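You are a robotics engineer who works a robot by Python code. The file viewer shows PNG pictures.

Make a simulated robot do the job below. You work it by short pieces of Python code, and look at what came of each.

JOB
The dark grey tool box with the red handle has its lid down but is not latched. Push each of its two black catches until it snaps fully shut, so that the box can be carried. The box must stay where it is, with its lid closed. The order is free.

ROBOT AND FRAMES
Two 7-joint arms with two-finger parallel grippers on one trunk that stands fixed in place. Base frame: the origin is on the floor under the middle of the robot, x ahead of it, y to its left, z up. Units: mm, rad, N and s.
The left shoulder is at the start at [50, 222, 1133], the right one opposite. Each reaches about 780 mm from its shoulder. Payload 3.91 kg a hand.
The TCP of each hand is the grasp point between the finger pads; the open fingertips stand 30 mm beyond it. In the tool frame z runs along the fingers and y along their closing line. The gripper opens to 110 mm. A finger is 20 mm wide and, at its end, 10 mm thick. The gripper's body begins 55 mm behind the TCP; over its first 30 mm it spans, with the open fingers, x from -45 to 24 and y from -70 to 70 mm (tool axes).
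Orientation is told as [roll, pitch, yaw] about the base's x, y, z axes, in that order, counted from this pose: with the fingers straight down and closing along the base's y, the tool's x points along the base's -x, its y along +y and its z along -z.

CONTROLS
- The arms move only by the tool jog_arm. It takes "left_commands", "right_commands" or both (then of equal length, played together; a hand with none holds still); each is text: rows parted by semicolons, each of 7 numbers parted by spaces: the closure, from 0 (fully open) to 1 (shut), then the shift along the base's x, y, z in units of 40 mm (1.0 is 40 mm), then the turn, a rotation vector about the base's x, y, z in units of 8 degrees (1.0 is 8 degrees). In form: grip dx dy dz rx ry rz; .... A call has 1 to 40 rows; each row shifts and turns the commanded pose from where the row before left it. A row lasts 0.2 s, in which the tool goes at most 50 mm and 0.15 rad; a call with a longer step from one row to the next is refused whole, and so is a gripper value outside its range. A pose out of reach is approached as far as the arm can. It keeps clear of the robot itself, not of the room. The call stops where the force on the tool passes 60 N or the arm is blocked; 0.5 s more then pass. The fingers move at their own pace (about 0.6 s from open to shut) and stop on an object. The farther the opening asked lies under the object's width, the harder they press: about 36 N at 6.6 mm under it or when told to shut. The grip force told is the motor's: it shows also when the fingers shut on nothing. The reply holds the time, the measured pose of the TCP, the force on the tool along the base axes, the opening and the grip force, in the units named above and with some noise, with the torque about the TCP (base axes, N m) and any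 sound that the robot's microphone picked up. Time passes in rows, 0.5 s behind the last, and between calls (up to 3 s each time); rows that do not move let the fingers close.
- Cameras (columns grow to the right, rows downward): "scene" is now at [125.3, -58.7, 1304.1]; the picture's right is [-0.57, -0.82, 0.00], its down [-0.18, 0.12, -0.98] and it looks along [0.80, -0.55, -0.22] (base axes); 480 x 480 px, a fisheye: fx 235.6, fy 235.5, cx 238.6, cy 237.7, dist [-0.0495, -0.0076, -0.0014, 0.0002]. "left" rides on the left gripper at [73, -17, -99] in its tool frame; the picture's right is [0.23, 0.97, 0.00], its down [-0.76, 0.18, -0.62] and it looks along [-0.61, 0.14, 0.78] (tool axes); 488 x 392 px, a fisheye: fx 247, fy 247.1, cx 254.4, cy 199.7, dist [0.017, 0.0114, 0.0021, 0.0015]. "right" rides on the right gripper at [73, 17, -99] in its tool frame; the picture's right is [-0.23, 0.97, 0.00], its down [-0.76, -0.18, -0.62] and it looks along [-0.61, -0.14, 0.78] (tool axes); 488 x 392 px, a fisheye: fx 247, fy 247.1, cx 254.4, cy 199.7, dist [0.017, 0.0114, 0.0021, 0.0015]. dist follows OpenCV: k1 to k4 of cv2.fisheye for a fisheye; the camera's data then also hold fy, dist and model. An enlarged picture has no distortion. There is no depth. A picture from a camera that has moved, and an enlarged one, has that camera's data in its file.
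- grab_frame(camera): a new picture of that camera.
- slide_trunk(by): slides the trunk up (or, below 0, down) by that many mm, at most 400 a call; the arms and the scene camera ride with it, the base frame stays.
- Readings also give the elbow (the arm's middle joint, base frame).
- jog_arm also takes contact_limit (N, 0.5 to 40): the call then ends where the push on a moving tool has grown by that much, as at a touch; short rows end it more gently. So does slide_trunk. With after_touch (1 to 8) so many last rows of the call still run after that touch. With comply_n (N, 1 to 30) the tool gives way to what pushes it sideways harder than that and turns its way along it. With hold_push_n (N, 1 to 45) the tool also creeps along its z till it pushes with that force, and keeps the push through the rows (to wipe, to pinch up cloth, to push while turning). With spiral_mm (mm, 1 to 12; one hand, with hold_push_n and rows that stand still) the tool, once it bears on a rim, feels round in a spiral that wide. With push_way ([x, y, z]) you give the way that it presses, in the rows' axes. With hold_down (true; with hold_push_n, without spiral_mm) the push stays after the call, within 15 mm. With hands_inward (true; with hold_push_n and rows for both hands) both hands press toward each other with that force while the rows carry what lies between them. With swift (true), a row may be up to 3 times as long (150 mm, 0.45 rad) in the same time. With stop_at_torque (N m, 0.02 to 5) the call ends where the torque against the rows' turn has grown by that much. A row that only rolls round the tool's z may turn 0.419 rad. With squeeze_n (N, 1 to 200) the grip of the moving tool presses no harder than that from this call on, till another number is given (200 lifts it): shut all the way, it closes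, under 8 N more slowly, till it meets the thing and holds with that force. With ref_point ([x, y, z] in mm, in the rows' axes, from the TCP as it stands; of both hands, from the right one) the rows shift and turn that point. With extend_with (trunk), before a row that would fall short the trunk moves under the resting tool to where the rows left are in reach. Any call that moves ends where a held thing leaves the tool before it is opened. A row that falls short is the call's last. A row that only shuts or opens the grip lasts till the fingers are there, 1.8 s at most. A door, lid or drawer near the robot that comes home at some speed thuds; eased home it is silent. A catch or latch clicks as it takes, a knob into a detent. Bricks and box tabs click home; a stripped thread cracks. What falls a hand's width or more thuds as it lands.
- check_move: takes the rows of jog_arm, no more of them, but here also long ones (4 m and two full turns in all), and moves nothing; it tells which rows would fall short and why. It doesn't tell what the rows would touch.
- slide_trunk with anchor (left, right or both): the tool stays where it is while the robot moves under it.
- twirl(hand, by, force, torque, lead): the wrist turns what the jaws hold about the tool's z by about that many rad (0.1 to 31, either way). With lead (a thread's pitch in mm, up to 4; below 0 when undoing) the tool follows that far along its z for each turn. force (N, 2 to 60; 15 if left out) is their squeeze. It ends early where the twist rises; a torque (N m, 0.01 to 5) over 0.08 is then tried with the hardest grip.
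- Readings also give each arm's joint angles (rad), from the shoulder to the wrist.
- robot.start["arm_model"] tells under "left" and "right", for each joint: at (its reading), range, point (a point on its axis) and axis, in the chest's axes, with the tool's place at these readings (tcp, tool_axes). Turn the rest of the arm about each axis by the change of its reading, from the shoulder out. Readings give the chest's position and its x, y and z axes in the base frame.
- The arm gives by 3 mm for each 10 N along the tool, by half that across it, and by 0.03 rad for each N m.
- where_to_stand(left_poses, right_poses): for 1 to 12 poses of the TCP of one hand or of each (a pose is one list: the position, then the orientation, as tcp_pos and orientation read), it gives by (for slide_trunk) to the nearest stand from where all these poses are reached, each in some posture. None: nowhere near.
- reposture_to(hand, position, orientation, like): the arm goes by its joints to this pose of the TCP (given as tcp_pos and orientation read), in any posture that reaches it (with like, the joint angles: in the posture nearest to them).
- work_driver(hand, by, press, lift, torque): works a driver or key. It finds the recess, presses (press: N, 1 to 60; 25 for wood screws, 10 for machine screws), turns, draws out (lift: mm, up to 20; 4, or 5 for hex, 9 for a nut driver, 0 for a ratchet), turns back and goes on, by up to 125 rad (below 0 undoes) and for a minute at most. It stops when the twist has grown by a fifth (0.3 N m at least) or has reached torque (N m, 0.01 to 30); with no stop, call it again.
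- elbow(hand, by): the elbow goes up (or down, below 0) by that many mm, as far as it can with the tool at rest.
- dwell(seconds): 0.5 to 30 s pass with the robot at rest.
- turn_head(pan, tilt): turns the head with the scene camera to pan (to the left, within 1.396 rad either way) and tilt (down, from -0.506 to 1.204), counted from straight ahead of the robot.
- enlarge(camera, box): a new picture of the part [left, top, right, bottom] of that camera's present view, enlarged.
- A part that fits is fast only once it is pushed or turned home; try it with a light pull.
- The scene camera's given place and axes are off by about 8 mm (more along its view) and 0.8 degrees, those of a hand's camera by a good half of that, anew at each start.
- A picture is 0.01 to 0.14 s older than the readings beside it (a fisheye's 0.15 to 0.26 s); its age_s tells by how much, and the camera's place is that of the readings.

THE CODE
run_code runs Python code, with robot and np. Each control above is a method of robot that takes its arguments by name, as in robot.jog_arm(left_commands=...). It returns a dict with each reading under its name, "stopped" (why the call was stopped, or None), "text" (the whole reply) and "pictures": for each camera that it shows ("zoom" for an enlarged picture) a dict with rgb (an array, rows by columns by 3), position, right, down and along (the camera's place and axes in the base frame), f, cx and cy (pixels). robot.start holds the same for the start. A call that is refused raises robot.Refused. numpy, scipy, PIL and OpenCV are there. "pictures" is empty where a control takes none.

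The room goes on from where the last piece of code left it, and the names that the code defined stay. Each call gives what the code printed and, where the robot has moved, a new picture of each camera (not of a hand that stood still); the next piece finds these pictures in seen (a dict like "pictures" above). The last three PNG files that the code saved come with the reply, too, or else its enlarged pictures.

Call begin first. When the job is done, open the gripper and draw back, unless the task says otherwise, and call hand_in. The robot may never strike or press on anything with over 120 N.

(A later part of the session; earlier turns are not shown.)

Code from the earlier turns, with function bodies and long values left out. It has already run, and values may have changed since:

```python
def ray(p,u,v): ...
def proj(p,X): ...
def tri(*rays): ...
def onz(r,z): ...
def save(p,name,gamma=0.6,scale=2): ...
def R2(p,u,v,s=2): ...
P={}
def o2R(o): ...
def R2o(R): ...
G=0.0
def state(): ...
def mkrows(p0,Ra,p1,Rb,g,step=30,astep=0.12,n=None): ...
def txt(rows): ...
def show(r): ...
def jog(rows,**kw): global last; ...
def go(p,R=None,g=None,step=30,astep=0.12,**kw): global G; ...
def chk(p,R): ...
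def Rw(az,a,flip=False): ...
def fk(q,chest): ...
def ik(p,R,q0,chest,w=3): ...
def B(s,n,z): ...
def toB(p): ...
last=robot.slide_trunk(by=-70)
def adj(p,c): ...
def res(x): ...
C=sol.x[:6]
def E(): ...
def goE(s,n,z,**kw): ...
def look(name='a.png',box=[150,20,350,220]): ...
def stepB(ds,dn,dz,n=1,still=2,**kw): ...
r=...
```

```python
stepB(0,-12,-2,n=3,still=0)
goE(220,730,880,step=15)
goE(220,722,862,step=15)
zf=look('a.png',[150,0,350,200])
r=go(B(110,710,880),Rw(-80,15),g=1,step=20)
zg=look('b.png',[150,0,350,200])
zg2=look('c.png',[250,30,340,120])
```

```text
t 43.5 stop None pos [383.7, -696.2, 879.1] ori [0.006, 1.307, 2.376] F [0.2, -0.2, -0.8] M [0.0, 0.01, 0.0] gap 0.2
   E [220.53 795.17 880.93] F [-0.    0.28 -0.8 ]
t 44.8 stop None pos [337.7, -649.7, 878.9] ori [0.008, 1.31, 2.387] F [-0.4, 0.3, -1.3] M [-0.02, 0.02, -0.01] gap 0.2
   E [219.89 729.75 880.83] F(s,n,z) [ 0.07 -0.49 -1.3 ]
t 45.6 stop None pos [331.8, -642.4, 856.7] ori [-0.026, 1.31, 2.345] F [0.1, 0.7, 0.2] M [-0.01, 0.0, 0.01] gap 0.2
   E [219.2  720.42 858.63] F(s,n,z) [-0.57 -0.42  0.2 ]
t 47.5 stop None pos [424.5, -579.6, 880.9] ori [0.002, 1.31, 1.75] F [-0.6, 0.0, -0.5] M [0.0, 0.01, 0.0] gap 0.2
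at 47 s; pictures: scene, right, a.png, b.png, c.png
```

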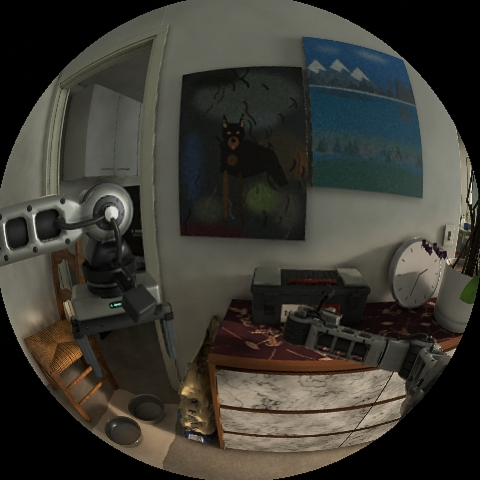

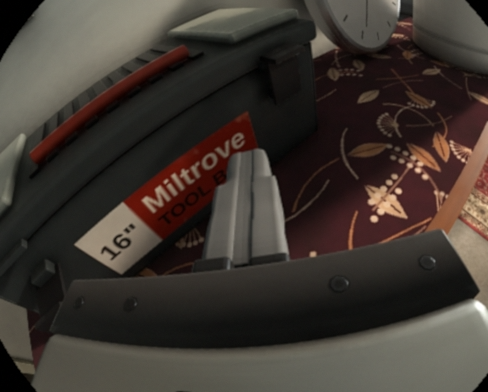

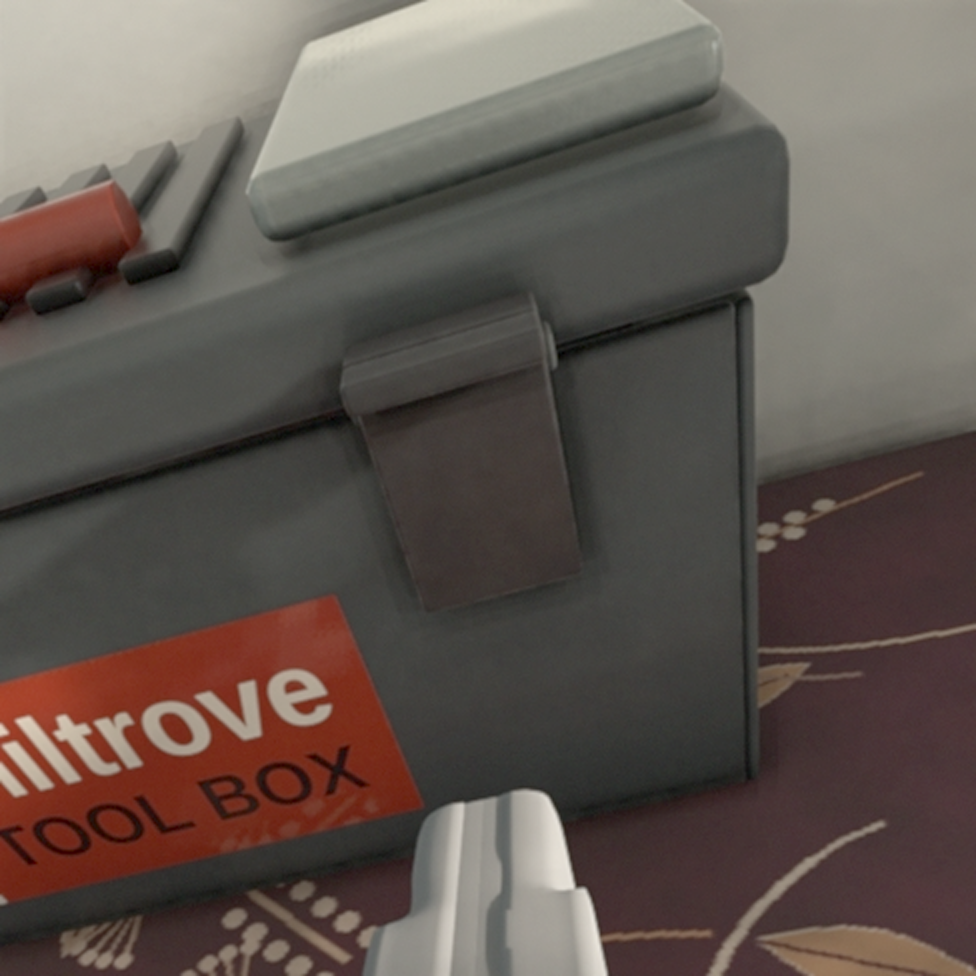

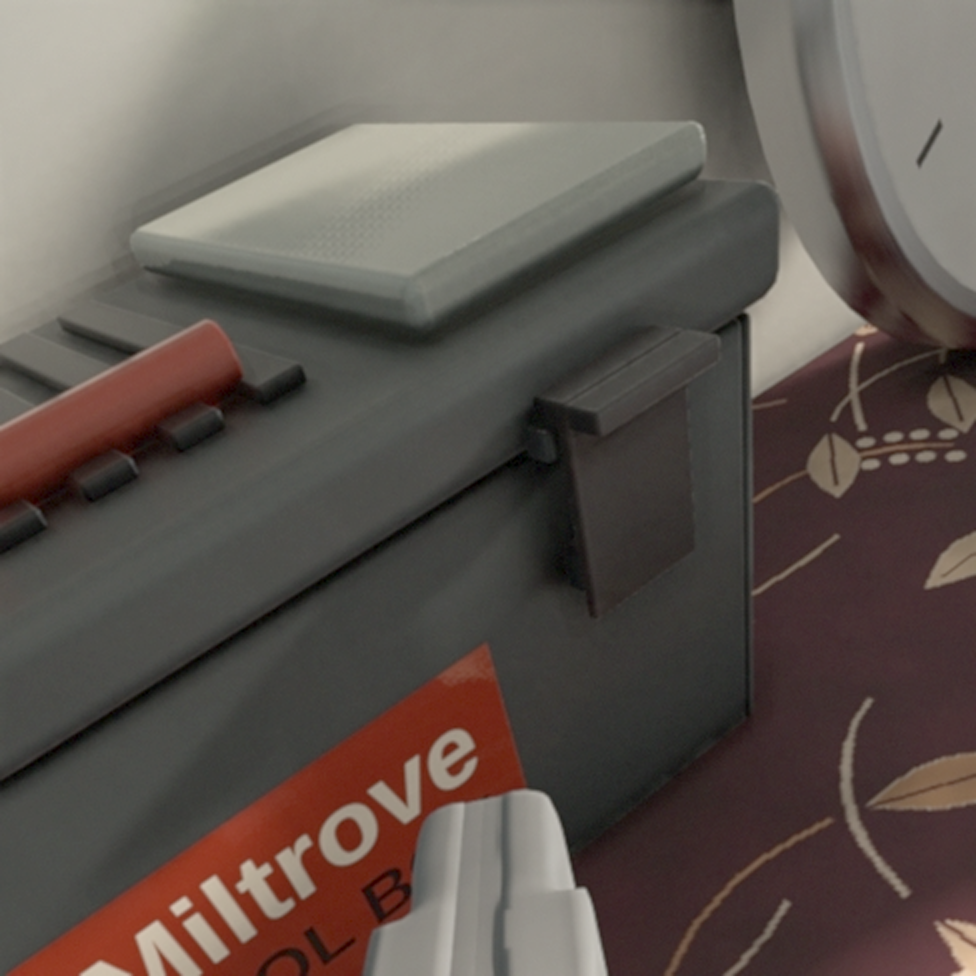

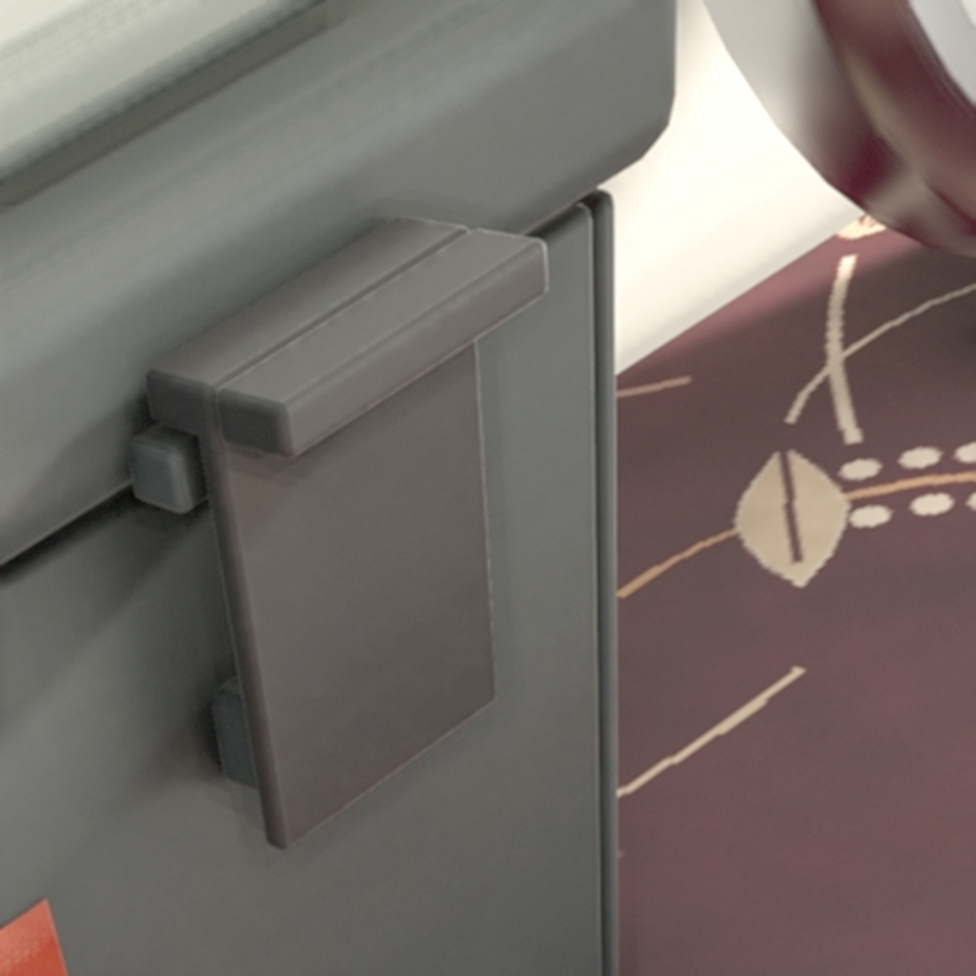

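```python
print(last['right_joint angles'],toB(last['right_elbow']),last['chest position'])
def T(*o):
    X,e=tri(*[R2(adj(p,C),u,v) for p,u,v in o]);return toB(X),e
print('lab_rt',T((zf,337,595),(zg,487,644)),toB(P['lab_rt']))
print('box_br',T((zf,757,779),(zg,750,717)),toB(P['box_br']))
print('flap bot l',T((zf,427,612),(zg,596,617),(zg2,283,849)))
print('flap bot r',T((zf,581,573),(zg,694,546),(zg2,494,696)))
print('tab r bot',T((zf,549,364),(zg,720,358),(zg2,548,290)))
print('tab l bot',T((zf,351,415),(zg,603,435),(zg2,294,457)))
print([toB(x) for x in fk(last['right_joint angles'],np.array(last['chest position']))[2]])
try:
    last=robot.elbow(hand='right',by=150);show(last);print(last['right_joint angles'],toB(last['right_elbow']))
except robot.Refused as e: print(e)
```

```text
[0.319, 1.056, -0.387, 1.744, -0.229, -1.745, -1.587] [255.34 420.52 921.4 ] [0.5, -0.5, 1062.0]
lab_rt (array([181.01, 821.03, 844.91]), [1.3, 1.3]) [181.77 816.09 843.84]
box_br (array([282.28, 825.93, 753.48]), [1.0, 1.0]) [285.17 818.72 750.5 ]
flap bot l (array([204.21, 804.42, 845.53]), [2.1, 1.4, 0.7])
flap bot r (array([239.96, 805.56, 845.71]), [2.4, 1.5, 0.9])
tab r bot (array([240.57, 795.43, 890.76]), [2.5, 1.3, 1.1])
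tab l bot (array([204.22, 793.08, 891.42]), [1.8, 1.0, 0.8])
[array([  76.23,  147.64, 1062.  ]), array([ 121.76,  193.18, 1062.  ]), array([ 166.97,  257.85, 1020.25]), array([255.93, 420.08, 922.41]), array([180.05, 475.93, 918.51]), array([  3.63, 560.16, 930.18]), array([ 34.05, 603.72, 915.99])]
t 50.4 stop None pos [424.0, -579.8, 880.9] ori [0.004, 1.309, 1.753] F [-0.6, 0.8, -0.4] M [-0.03, 0.02, 0.02] gap 0.2
[1.723, 1.25, -2.211, 1.744, 0.342, -1.709, -1.009] [ 240.35  468.32 1066.9 ]
at 50 s; pictures: scene
```

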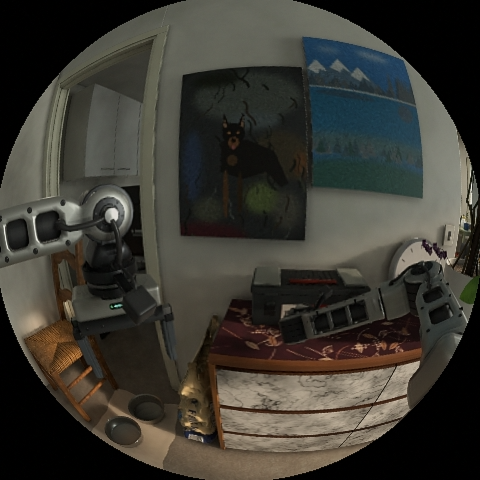

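```python
r=go(B(30,700,870),Rw(-15,15),step=20)
print(r['right_joint angles'],toB(r['right_elbow']))
zh=look('a.png',[110,0,330,220])
r=goE(-60,722,860,step=20)
print(r['right_joint angles'],toB(r['right_elbow']))
zi=look('b.png',[150,0,350,200])
```

```text
t 52.8 stop None pos [475.2, -516.9, 870.0] ori [0.01, 1.308, 2.884] F [-0.2, 0.5, -0.1] M [-0.02, -0.01, 0.02] gap 0.2
[1.717, 1.648, -2.201, 1.88, -0.428, -0.545, -1.121] [ 332.91  400.08 1051.7 ]
t 54.3 stop None pos [529.5, -447.3, 857.1] ori [0.006, 1.31, 2.377] F [-0.2, -0.7, 0.1] M [0.0, 0.06, -0.01] gap 0.2
   E [-58.6  722.26 859.03] F(s,n,z) [0.64 0.35 0.1 ]
[1.529, 1.093, -2.051, 1.812, 0.058, -1.415, -1.098] [ 192.19  481.68 1046.9 ]
at 54 s; pictures: scene, right, a.png, b.png
```

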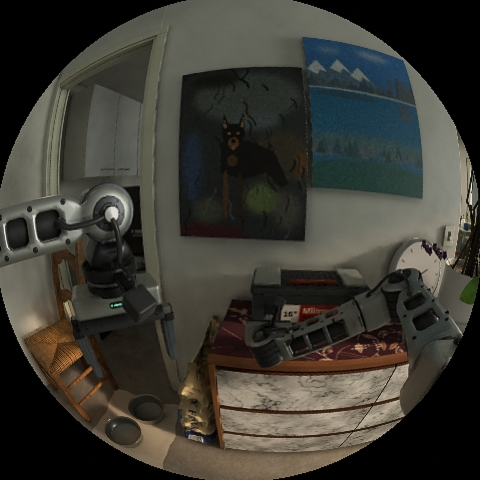

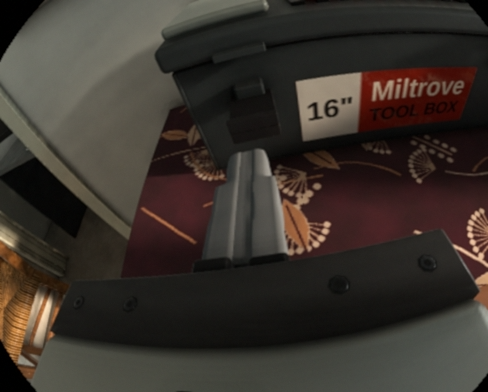

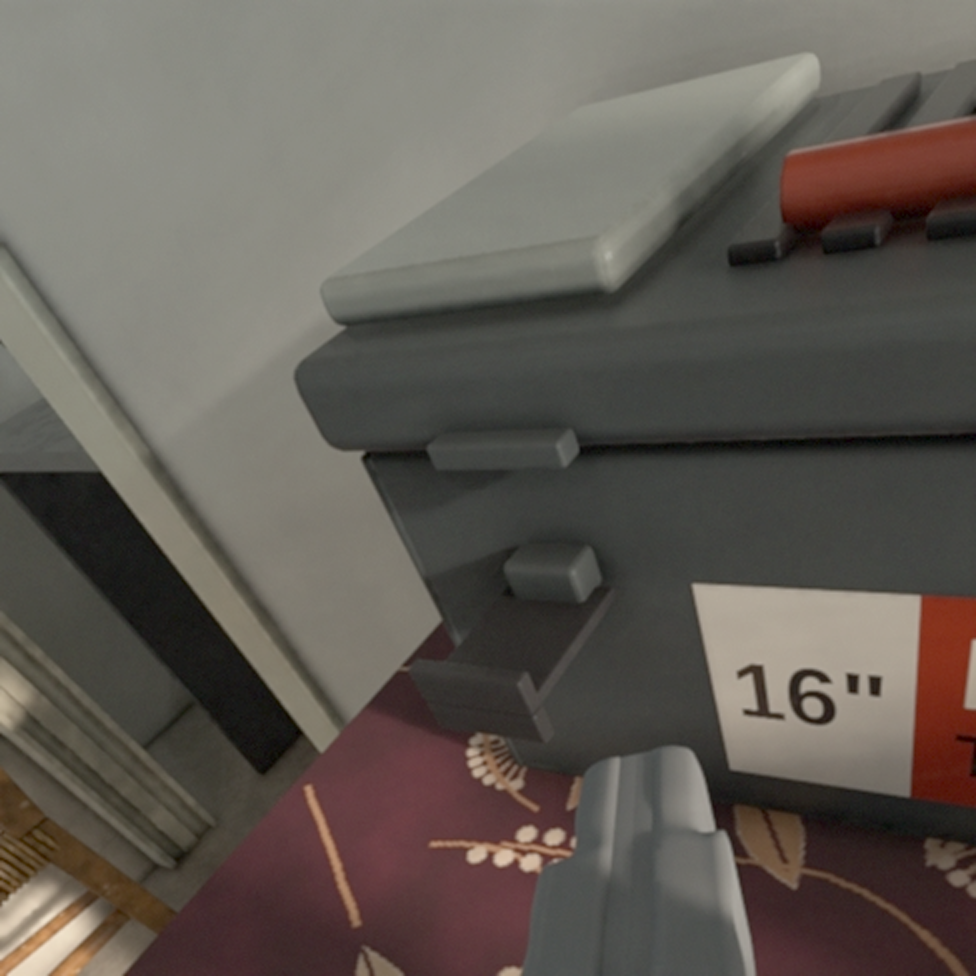

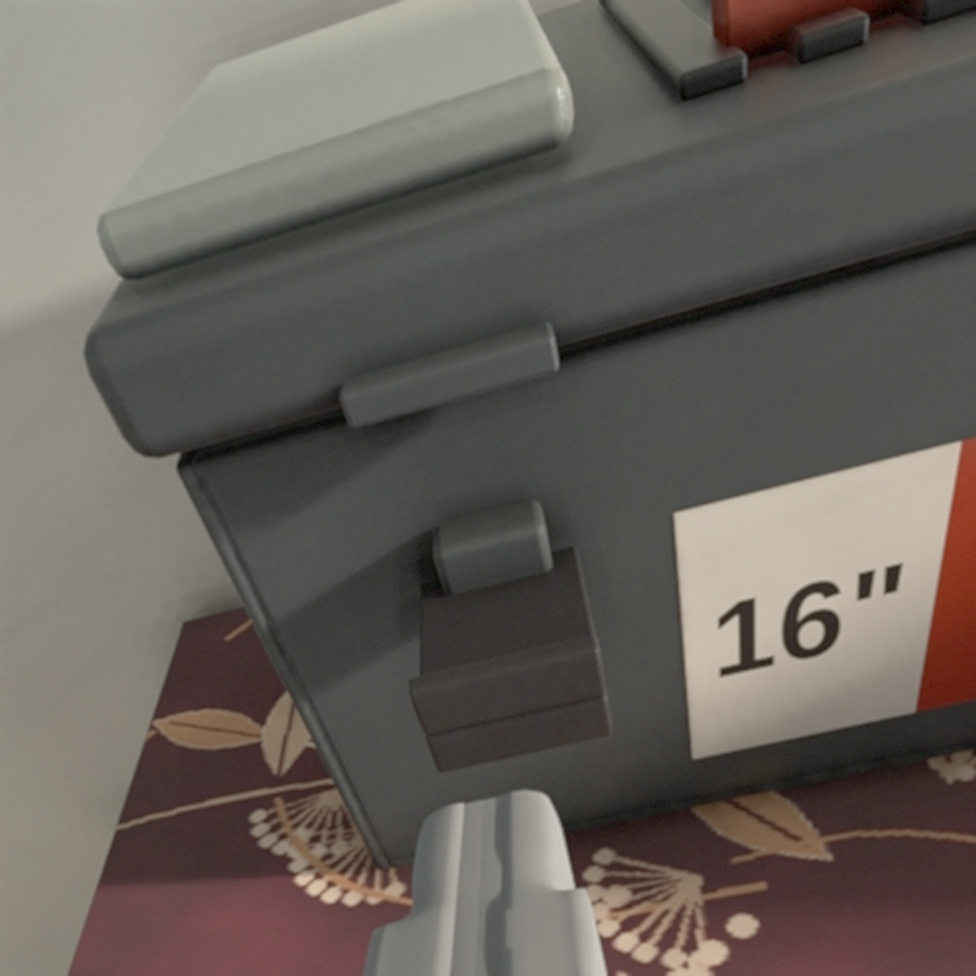

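```python
a=T((zh,411,666),(zi,412,683));b=T((zh,519,677),(zi,597,643));c=T((zh,545,741),(zi,611,733));d=T((zh,442,730),(zi,441,772))
print(a,b,c,d,T((zh,436,470),(zi,352,428)),T((zh,692,584),(zi,674,513)),sep='\n')
sL=(a[0][0]+b[0][0])/2; dn=(a[0][1]+b[0][1])/2-762.6; dz=(a[0][2]+b[0][2])/2-851.6
print(sL,dn,dz)
assert abs(dn)<12 and abs(dz)<7
RW=Rw(-43,15)
goE(sL,735+dn,816+dz,step=12,contact_limit=5)
goE(sL,778+dn,816+dz,step=8,contact_limit=3)
look('a.png')
if not last['stopped']:
    goE(sL,780+dn,850+dz,step=5,contact_limit=3)
    look('b.png')
```

```text
(array([-71.75, 756.25, 858.11]), [1.9, 1.9])
(array([-38.19, 757.97, 857.55]), [1.3, 1.3])
(array([-38.18, 757.42, 837.81]), [1.5, 1.5])
(array([-72.03, 755.12, 837.79]), [2.1, 2.1])
(array([-75.22, 794.72, 887.14]), [1.3, 1.3])
(array([-17.29, 809.75, 850.38]), [1.3, 1.3])
-54.96904626236808 -5.492074996646238 6.231146462050333
t 56.3 stop None pos [531.3, -456.0, 821.4] ori [0.007, 1.31, 2.398] F [0.1, -0.4, -0.1] M [0.0, -0.03, 0.02] gap 0.2
   E [-54.35 729.67 823.33] F(s,n,z) [ 0.21  0.35 -0.1 ]
t 58.4 stop None pos [562.3, -484.7, 820.4] ori [0.004, 1.31, 2.395] F [0.3, -0.5, -0.6] M [0.03, -0.04, 0.03] gap 0.2
   E [-55.98 771.89 822.33] F(s,n,z) [ 0.14  0.57 -0.6 ]
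t 59.8 stop stopped in row 4 (right hand): the force on the tool changed by as much as was asked; the commanded pose now lies on the row's line, as far along as the tool got pos [562.9, -484.8, 831.5] ori [0.004, 1.312, 2.395] F [0.1, 0.1, 0.1] M [-0.01, 0.0, 0.01] gap 0.2
   E [-56.33 772.38 833.49] F(s,n,z) [-0.14  0.    0.1 ]
at 60 s; pictures: scene, right, a.png, b.png
```

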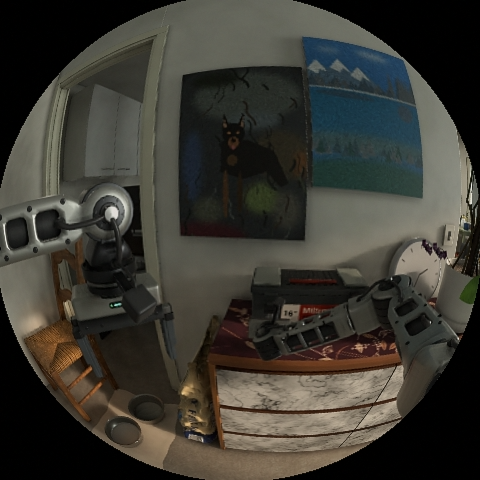

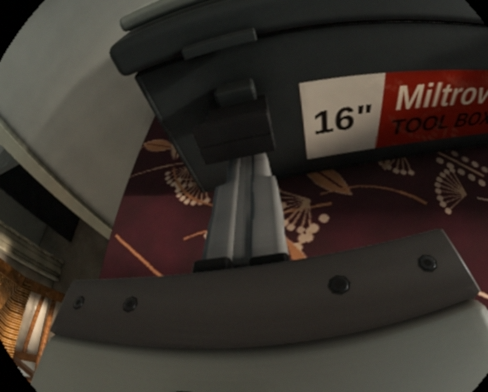

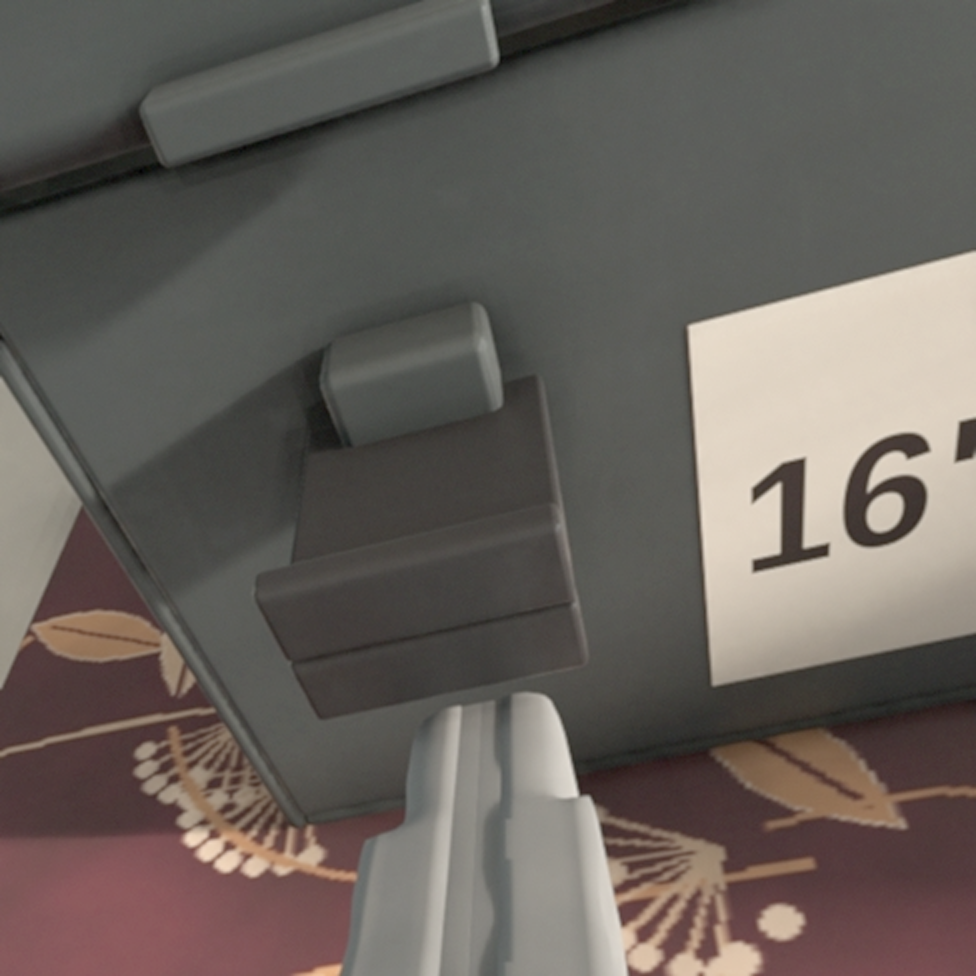

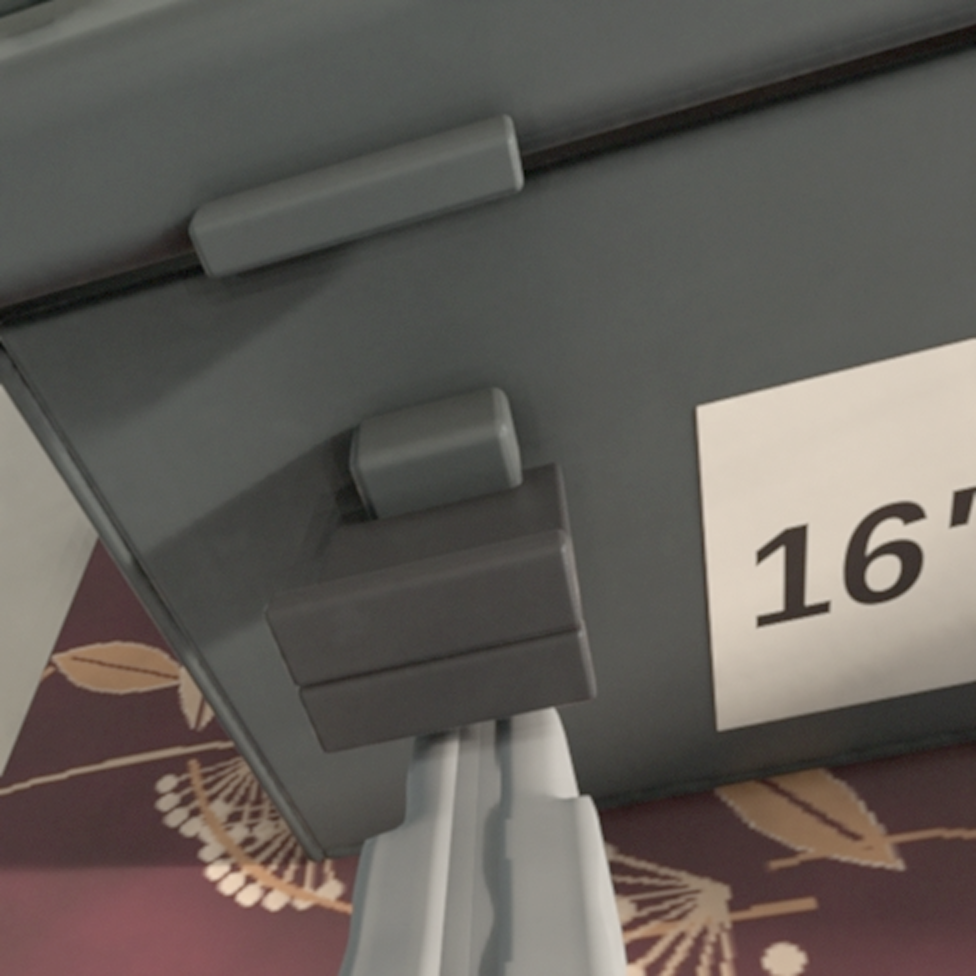

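```python
sL=-58
goE(sL,774,854,step=4,contact_limit=5)
if not last['stopped']:
    goE(sL,774.5,874,step=4,contact_limit=5)
look('a.png')
```

```text
t 61.4 stop None pos [565.1, -484.6, 851.5] ori [-0.016, 1.309, 2.381] F [-0.4, 0.3, -0.5] M [0.01, 0.04, -0.01] gap 0.2
   E [-58.18 773.79 853.4 ] F(s,n,z) [ 0.07 -0.49 -0.5 ]
t 63.0 stop None pos [565.5, -487.1, 871.9] ori [-0.012, 1.308, 2.376] F [-0.6, -0.6, -0.4] M [0.0, -0.03, 0.01] gap 0.2
   E [-56.42 775.85 873.76] F(s,n,z) [ 0.85  0.   -0.4 ]
at 63 s; pictures: scene, right, a.png
```

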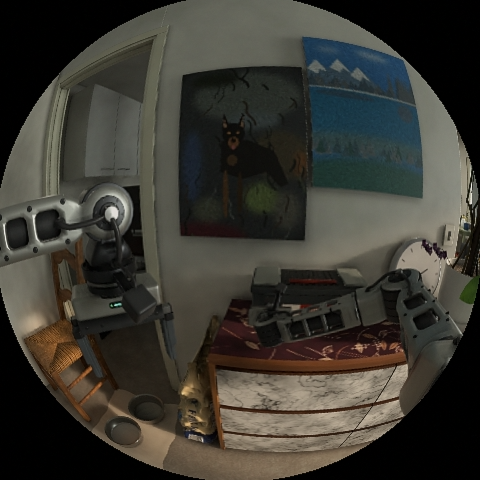

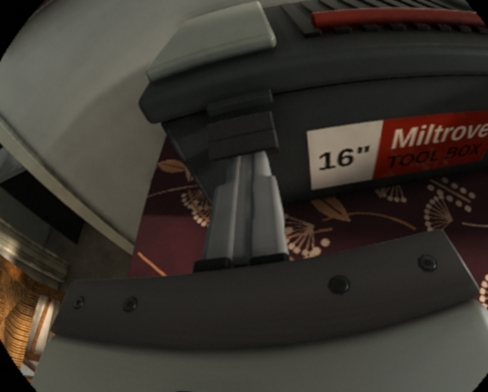

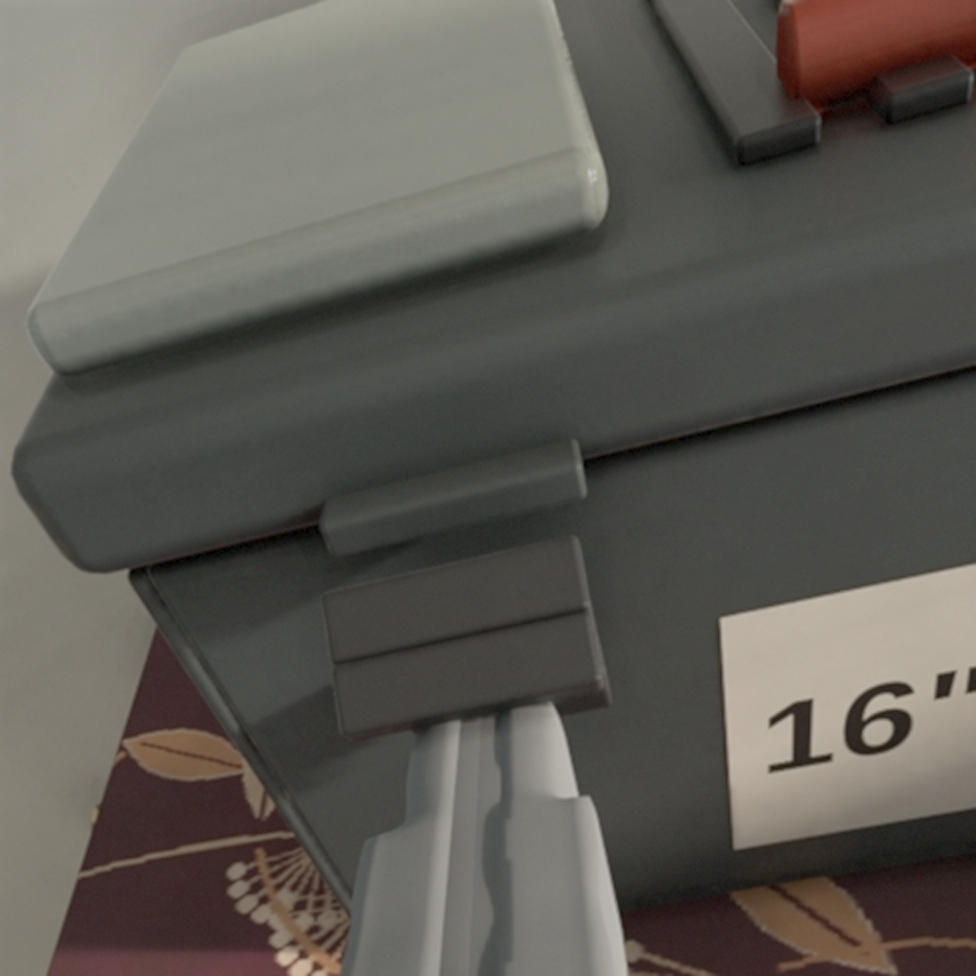

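```python
r=goE(sL,781,882,step=3,contact_limit=4)
look('a.png')
if 'click' not in r['text'].lower() and not r['stopped']:
  for i in range(6):
    r,F=stepB(0,2,0.7 if i<3 else 0,contact_limit=6)
    F=toB(r['right_mean force']) if 'right_mean force' in r else F
    if r['stopped'] or 'click' in r['text'].lower() or F[1]<-3: break
look('b.png')
```

```text
t 64.2 stop None pos [570.7, -488.7, 880.3] ori [0.021, 1.31, 2.415] F [0.0, 0.0, -0.8] M [0.0, 0.04, -0.01] gap 0.2
   E [-59.21 780.65 882.23] F(s,n,z) [ 0.   0.  -0.8]
t 65.0 stop None pos [571.9, -489.9, 881.5] ori [0.018, 1.31, 2.415] F [-0.1, 0.1, 0.9] M [0.0, -0.02, 0.0] gap 0.2
   E [-59.3  782.34 883.43] F [ 0.   -0.14  0.9 ]
t 65.8 stop None pos [572.5, -492.8, 882.7] ori [0.018, 1.31, 2.415] F [0.0, -0.6, 0.6] M [0.03, 0.01, 0.02] gap 0.2
   E [-57.67 784.82 884.63] F [0.42 0.42 0.6 ]
t 66.6 stop None pos [574.0, -493.2, 882.7] ori [0.018, 1.31, 2.415] F [-0.1, 0.3, 0.3] M [-0.03, 0.0, -0.01] gap 0.2
   >> heard: click
   E [-58.45 786.16 884.63] F [-0.14 -0.28  0.3 ]
at 67 s; pictures: scene, right, a.png, b.png
```

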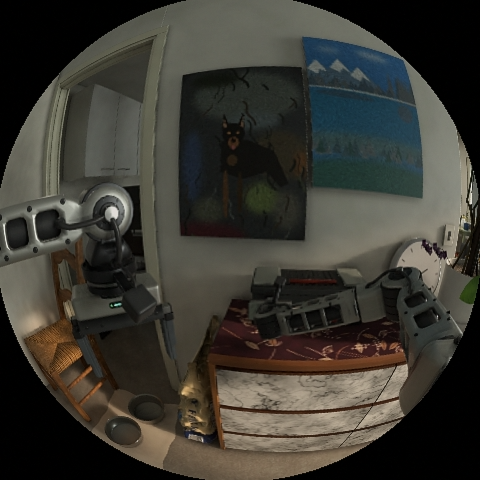

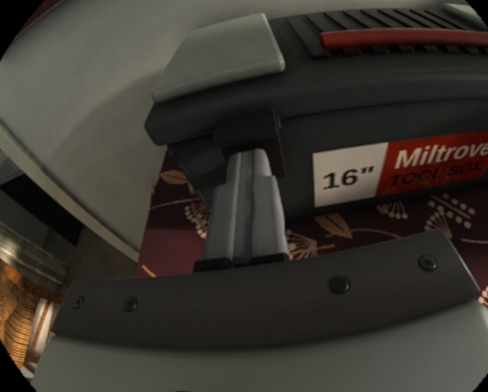

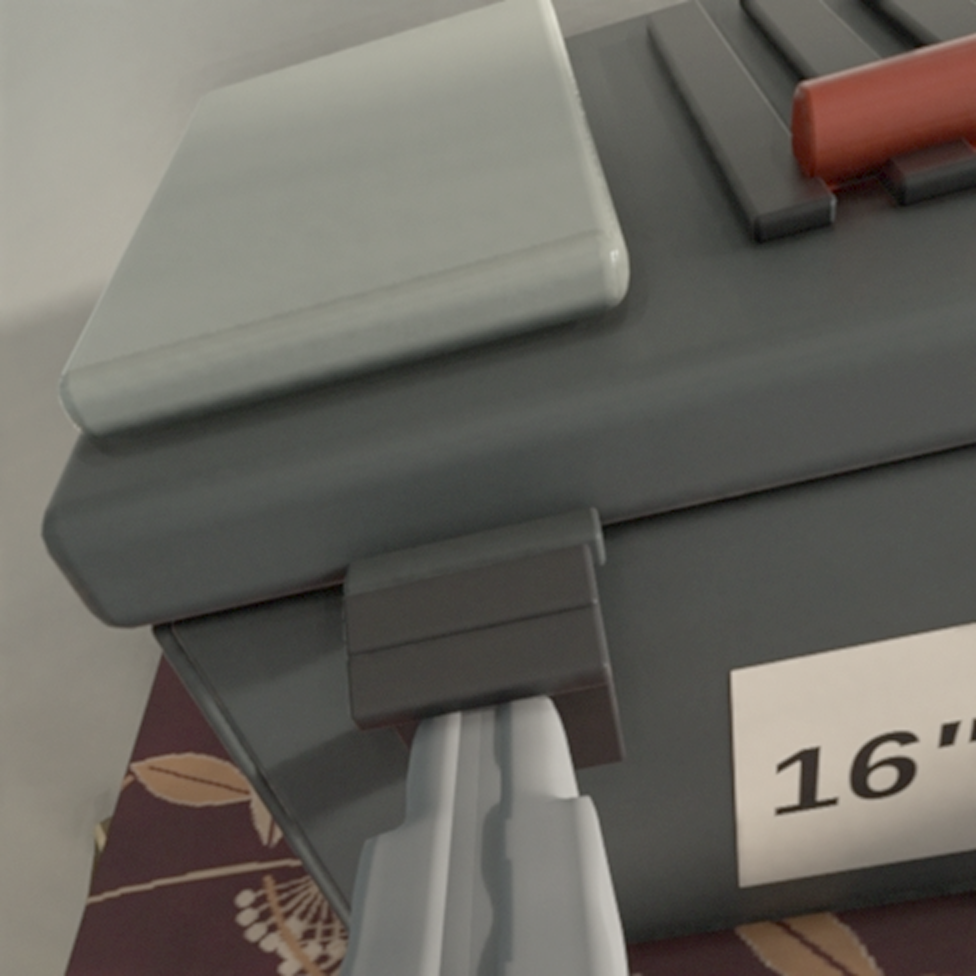

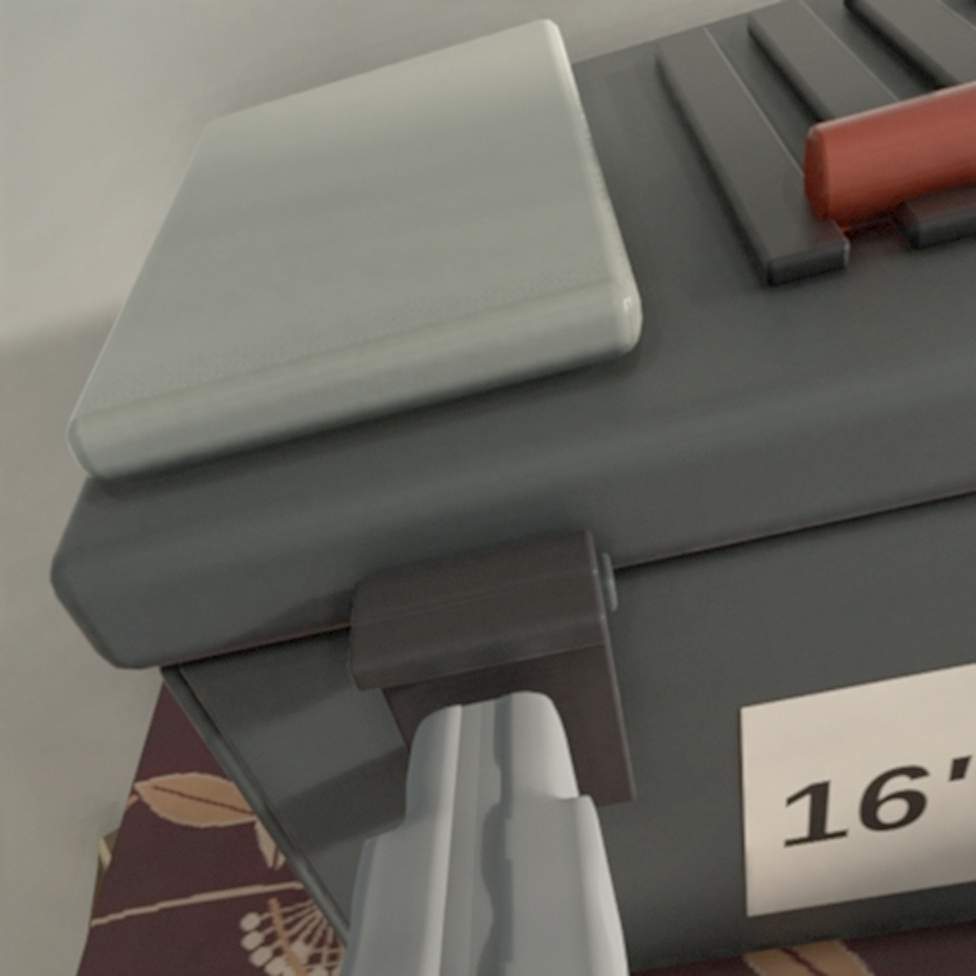

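```python
for i in range(6):
    r,F=stepB(0,1.5,0,contact_limit=3)
    F=toB(r['right_mean force']) if 'right_mean force' in r else F
    if r['stopped'] or F[1]<-1.5: break
look('a.png')
stepB(0,-15,-2,n=3,still=0)
goE(-58,730,880,step=15)
zj=look('b.png',[150,20,350,220])
r=go(B(20,715,875),Rw(-10,15),step=20)
zk=look('c.png',[170,70,280,180])
```

```text
t 67.4 stop None pos [574.5, -493.2, 883.0] ori [0.018, 1.31, 2.415] F [-0.3, 0.4, 1.2] M [0.02, -0.01, 0.01] gap 0.2
   E [-58.8  786.51 884.93] F [-0.07 -0.49  1.2 ]
t 68.2 stop None pos [576.5, -495.4, 881.1] ori [0.017, 1.308, 2.416] F [-0.4, 0.3, 0.4] M [-0.02, -0.01, 0.0] gap 0.2
   E [-58.72 789.49 882.96] F [ 0.07 -0.49  0.4 ]
t 69.0 stop None pos [577.8, -495.1, 882.0] ori [0.017, 1.309, 2.413] F [0.1, -0.6, 0.5] M [0.0, -0.01, -0.01] gap 0.2
   E [-59.76 790.19 883.9 ] F [0.35 0.49 0.5 ]
t 69.8 stop None pos [578.9, -498.0, 882.2] ori [0.019, 1.309, 2.414] F [-0.1, 0.1, 0.8] M [0.02, 0.01, 0.0] gap 0.2
   E [-58.46 793.02 884.1 ] F [ 0.   -0.14  0.8 ]
t 70.6 stop None pos [579.1, -498.6, 883.5] ori [0.019, 1.309, 2.414] F [0.0, 0.5, -0.6] M [-0.01, -0.01, 0.02] gap 0.2
   E [-58.18 793.59 885.4 ] F [-0.35 -0.35 -0.6 ]
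t 71.4 stop None pos [581.7, -498.4, 882.7] ori [0.019, 1.309, 2.414] F [-1.0, 0.3, -0.3] M [0.0, -0.03, -0.03] gap 0.2
   E [-60.16 795.29 884.6 ] F [ 0.49 -0.92 -0.3 ]
t 72.4 stop None pos [570.5, -491.2, 879.8] ori [0.019, 1.309, 2.416] F [0.7, -0.9, 0.0] M [-0.03, -0.01, 0.01] gap 0.2
   E [-57.39 782.27 881.7 ] F [0.14 1.13 0.  ]
t 73.6 stop None pos [534.8, -451.1, 878.8] ori [-0.018, 1.307, 2.374] F [-0.5, -0.1, 0.0] M [0.01, 0.01, -0.02] gap 0.2
   E [-60.29 728.69 880.63] F(s,n,z) [ 0.42 -0.28  0.  ]
t 75.1 stop None pos [488.6, -520.0, 874.0] ori [-0.008, 1.309, 2.958] F [-0.3, 0.4, 0.5] M [-0.06, 0.02, 0.0] gap 0.2
at 75 s; pictures: scene, right, a.png, b.png, c.png
```

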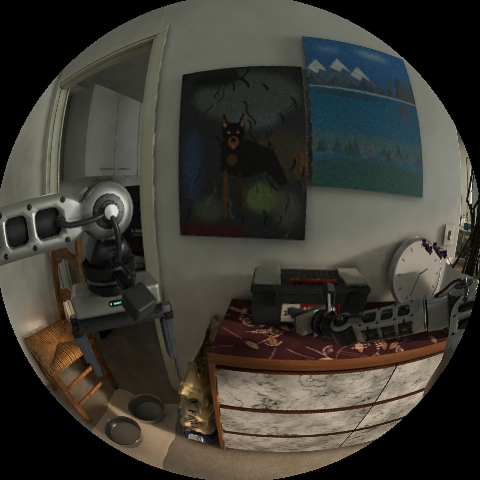

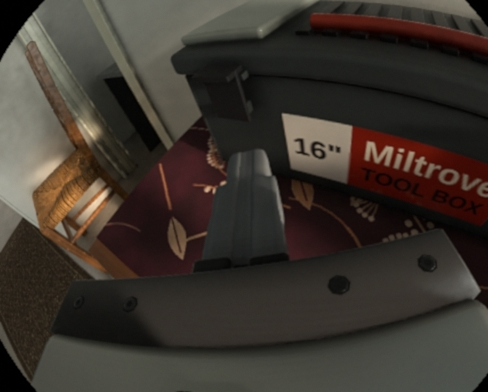

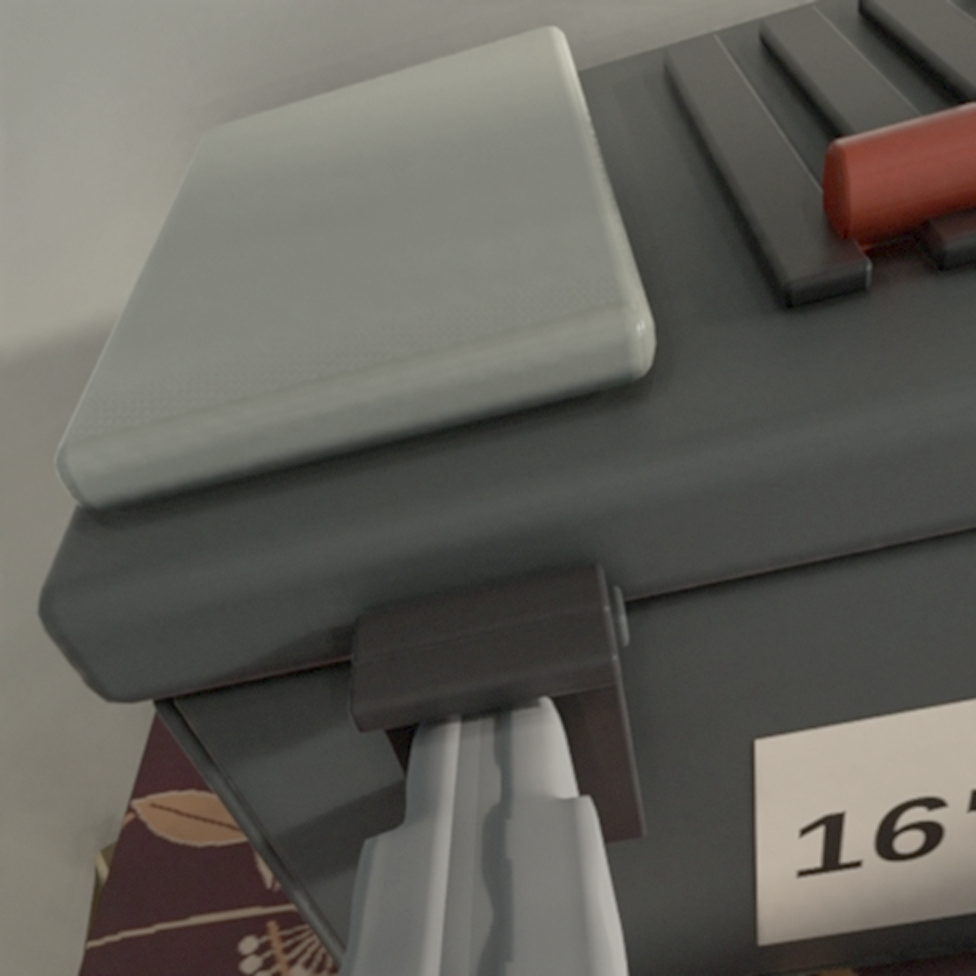

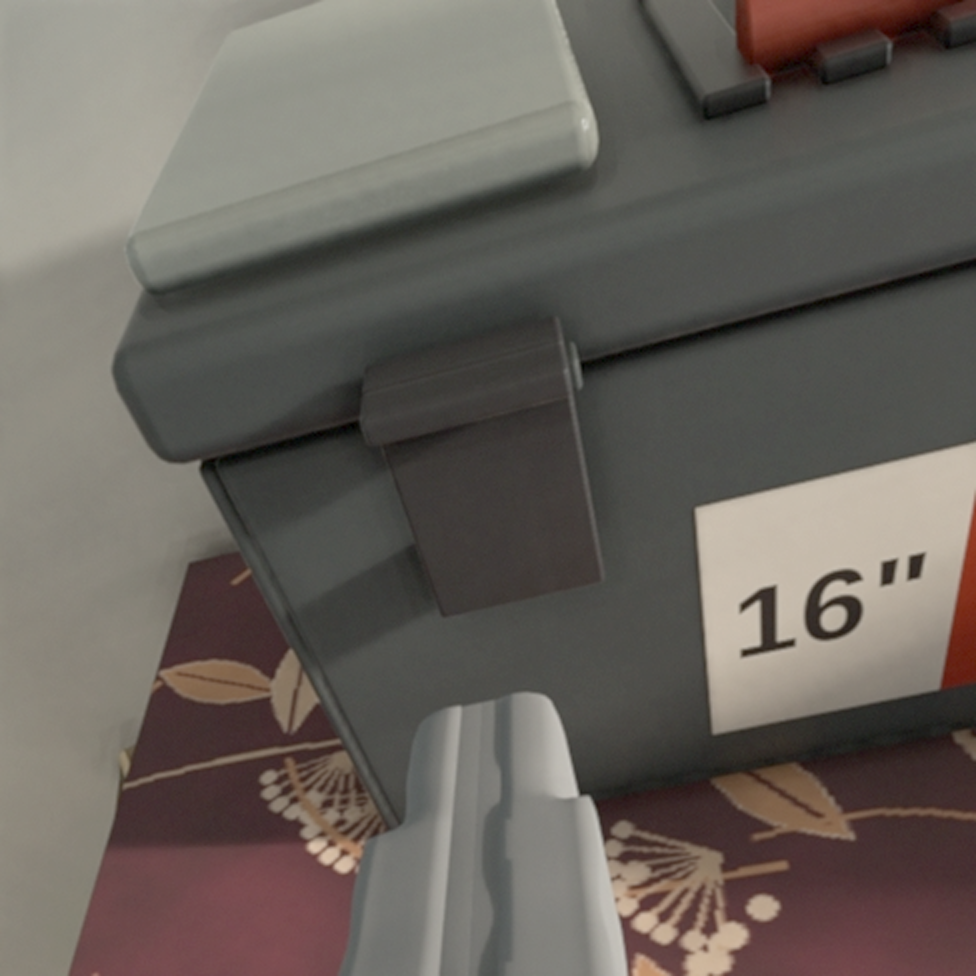

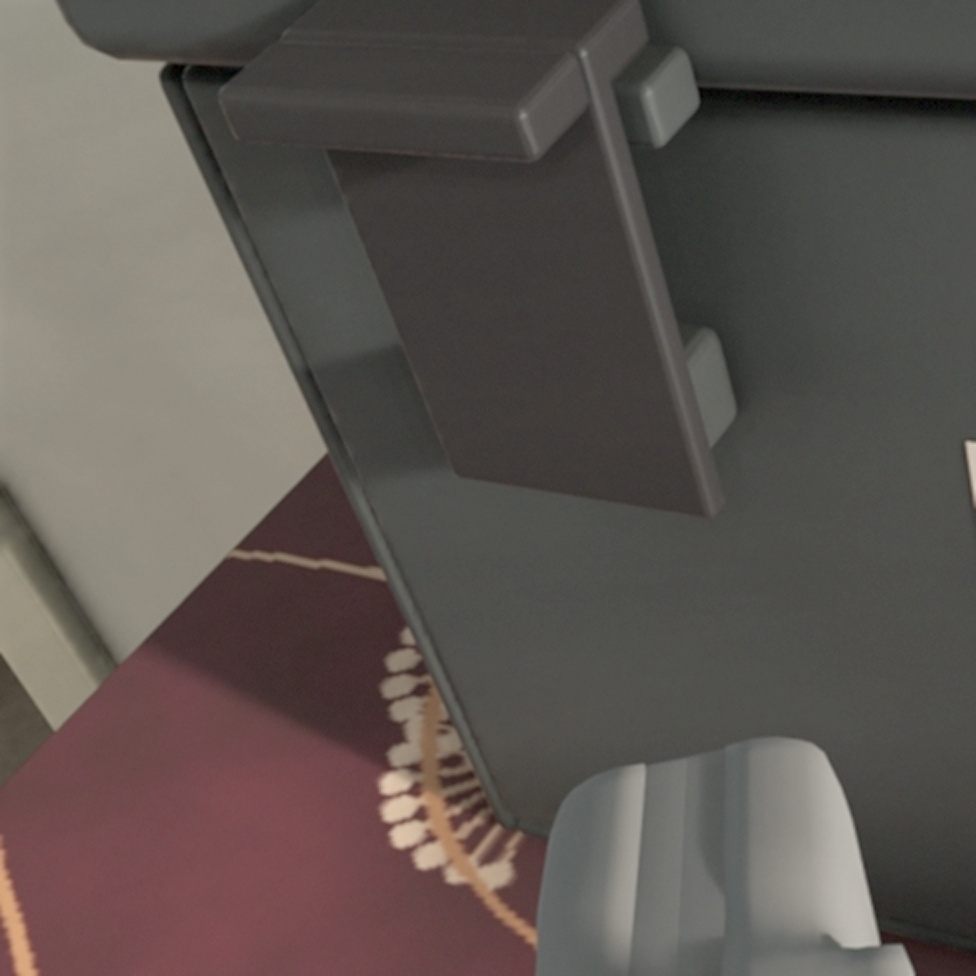

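```python
r=go(B(60,660,940),Rw(-45,20),step=20)
r=go([380,-480,1030],Rw(-45,25),g=0,step=20)
jog([[0,0,0,0,0,0,0]]*3)
zm=look('a.png',[130,0,410,220])
zn=robot.enlarge(camera='scene',box=[240,230,380,370])['pictures']['zoom'];save(zn,'b.png')
```

```text
t 76.7 stop None pos [426.9, -509.8, 942.3] ori [0.013, 1.222, 2.362] F [0.0, -0.1, 0.2] M [0.03, -0.01, -0.02] gap 0.2
t 78.2 stop None pos [379.7, -478.5, 1030.5] ori [0.003, 1.132, 2.363] F [0.1, -0.1, 0.4] M [-0.01, -0.02, 0.0] gap 109.9
t 78.9 stop None pos [380.1, -478.6, 1030.1] ori [0.003, 1.132, 2.363] F [0.1, 0.9, -0.6] M [0.01, 0.0, -0.01] gap 109.9
at 79 s; pictures: scene, right, a.png, b.png
```

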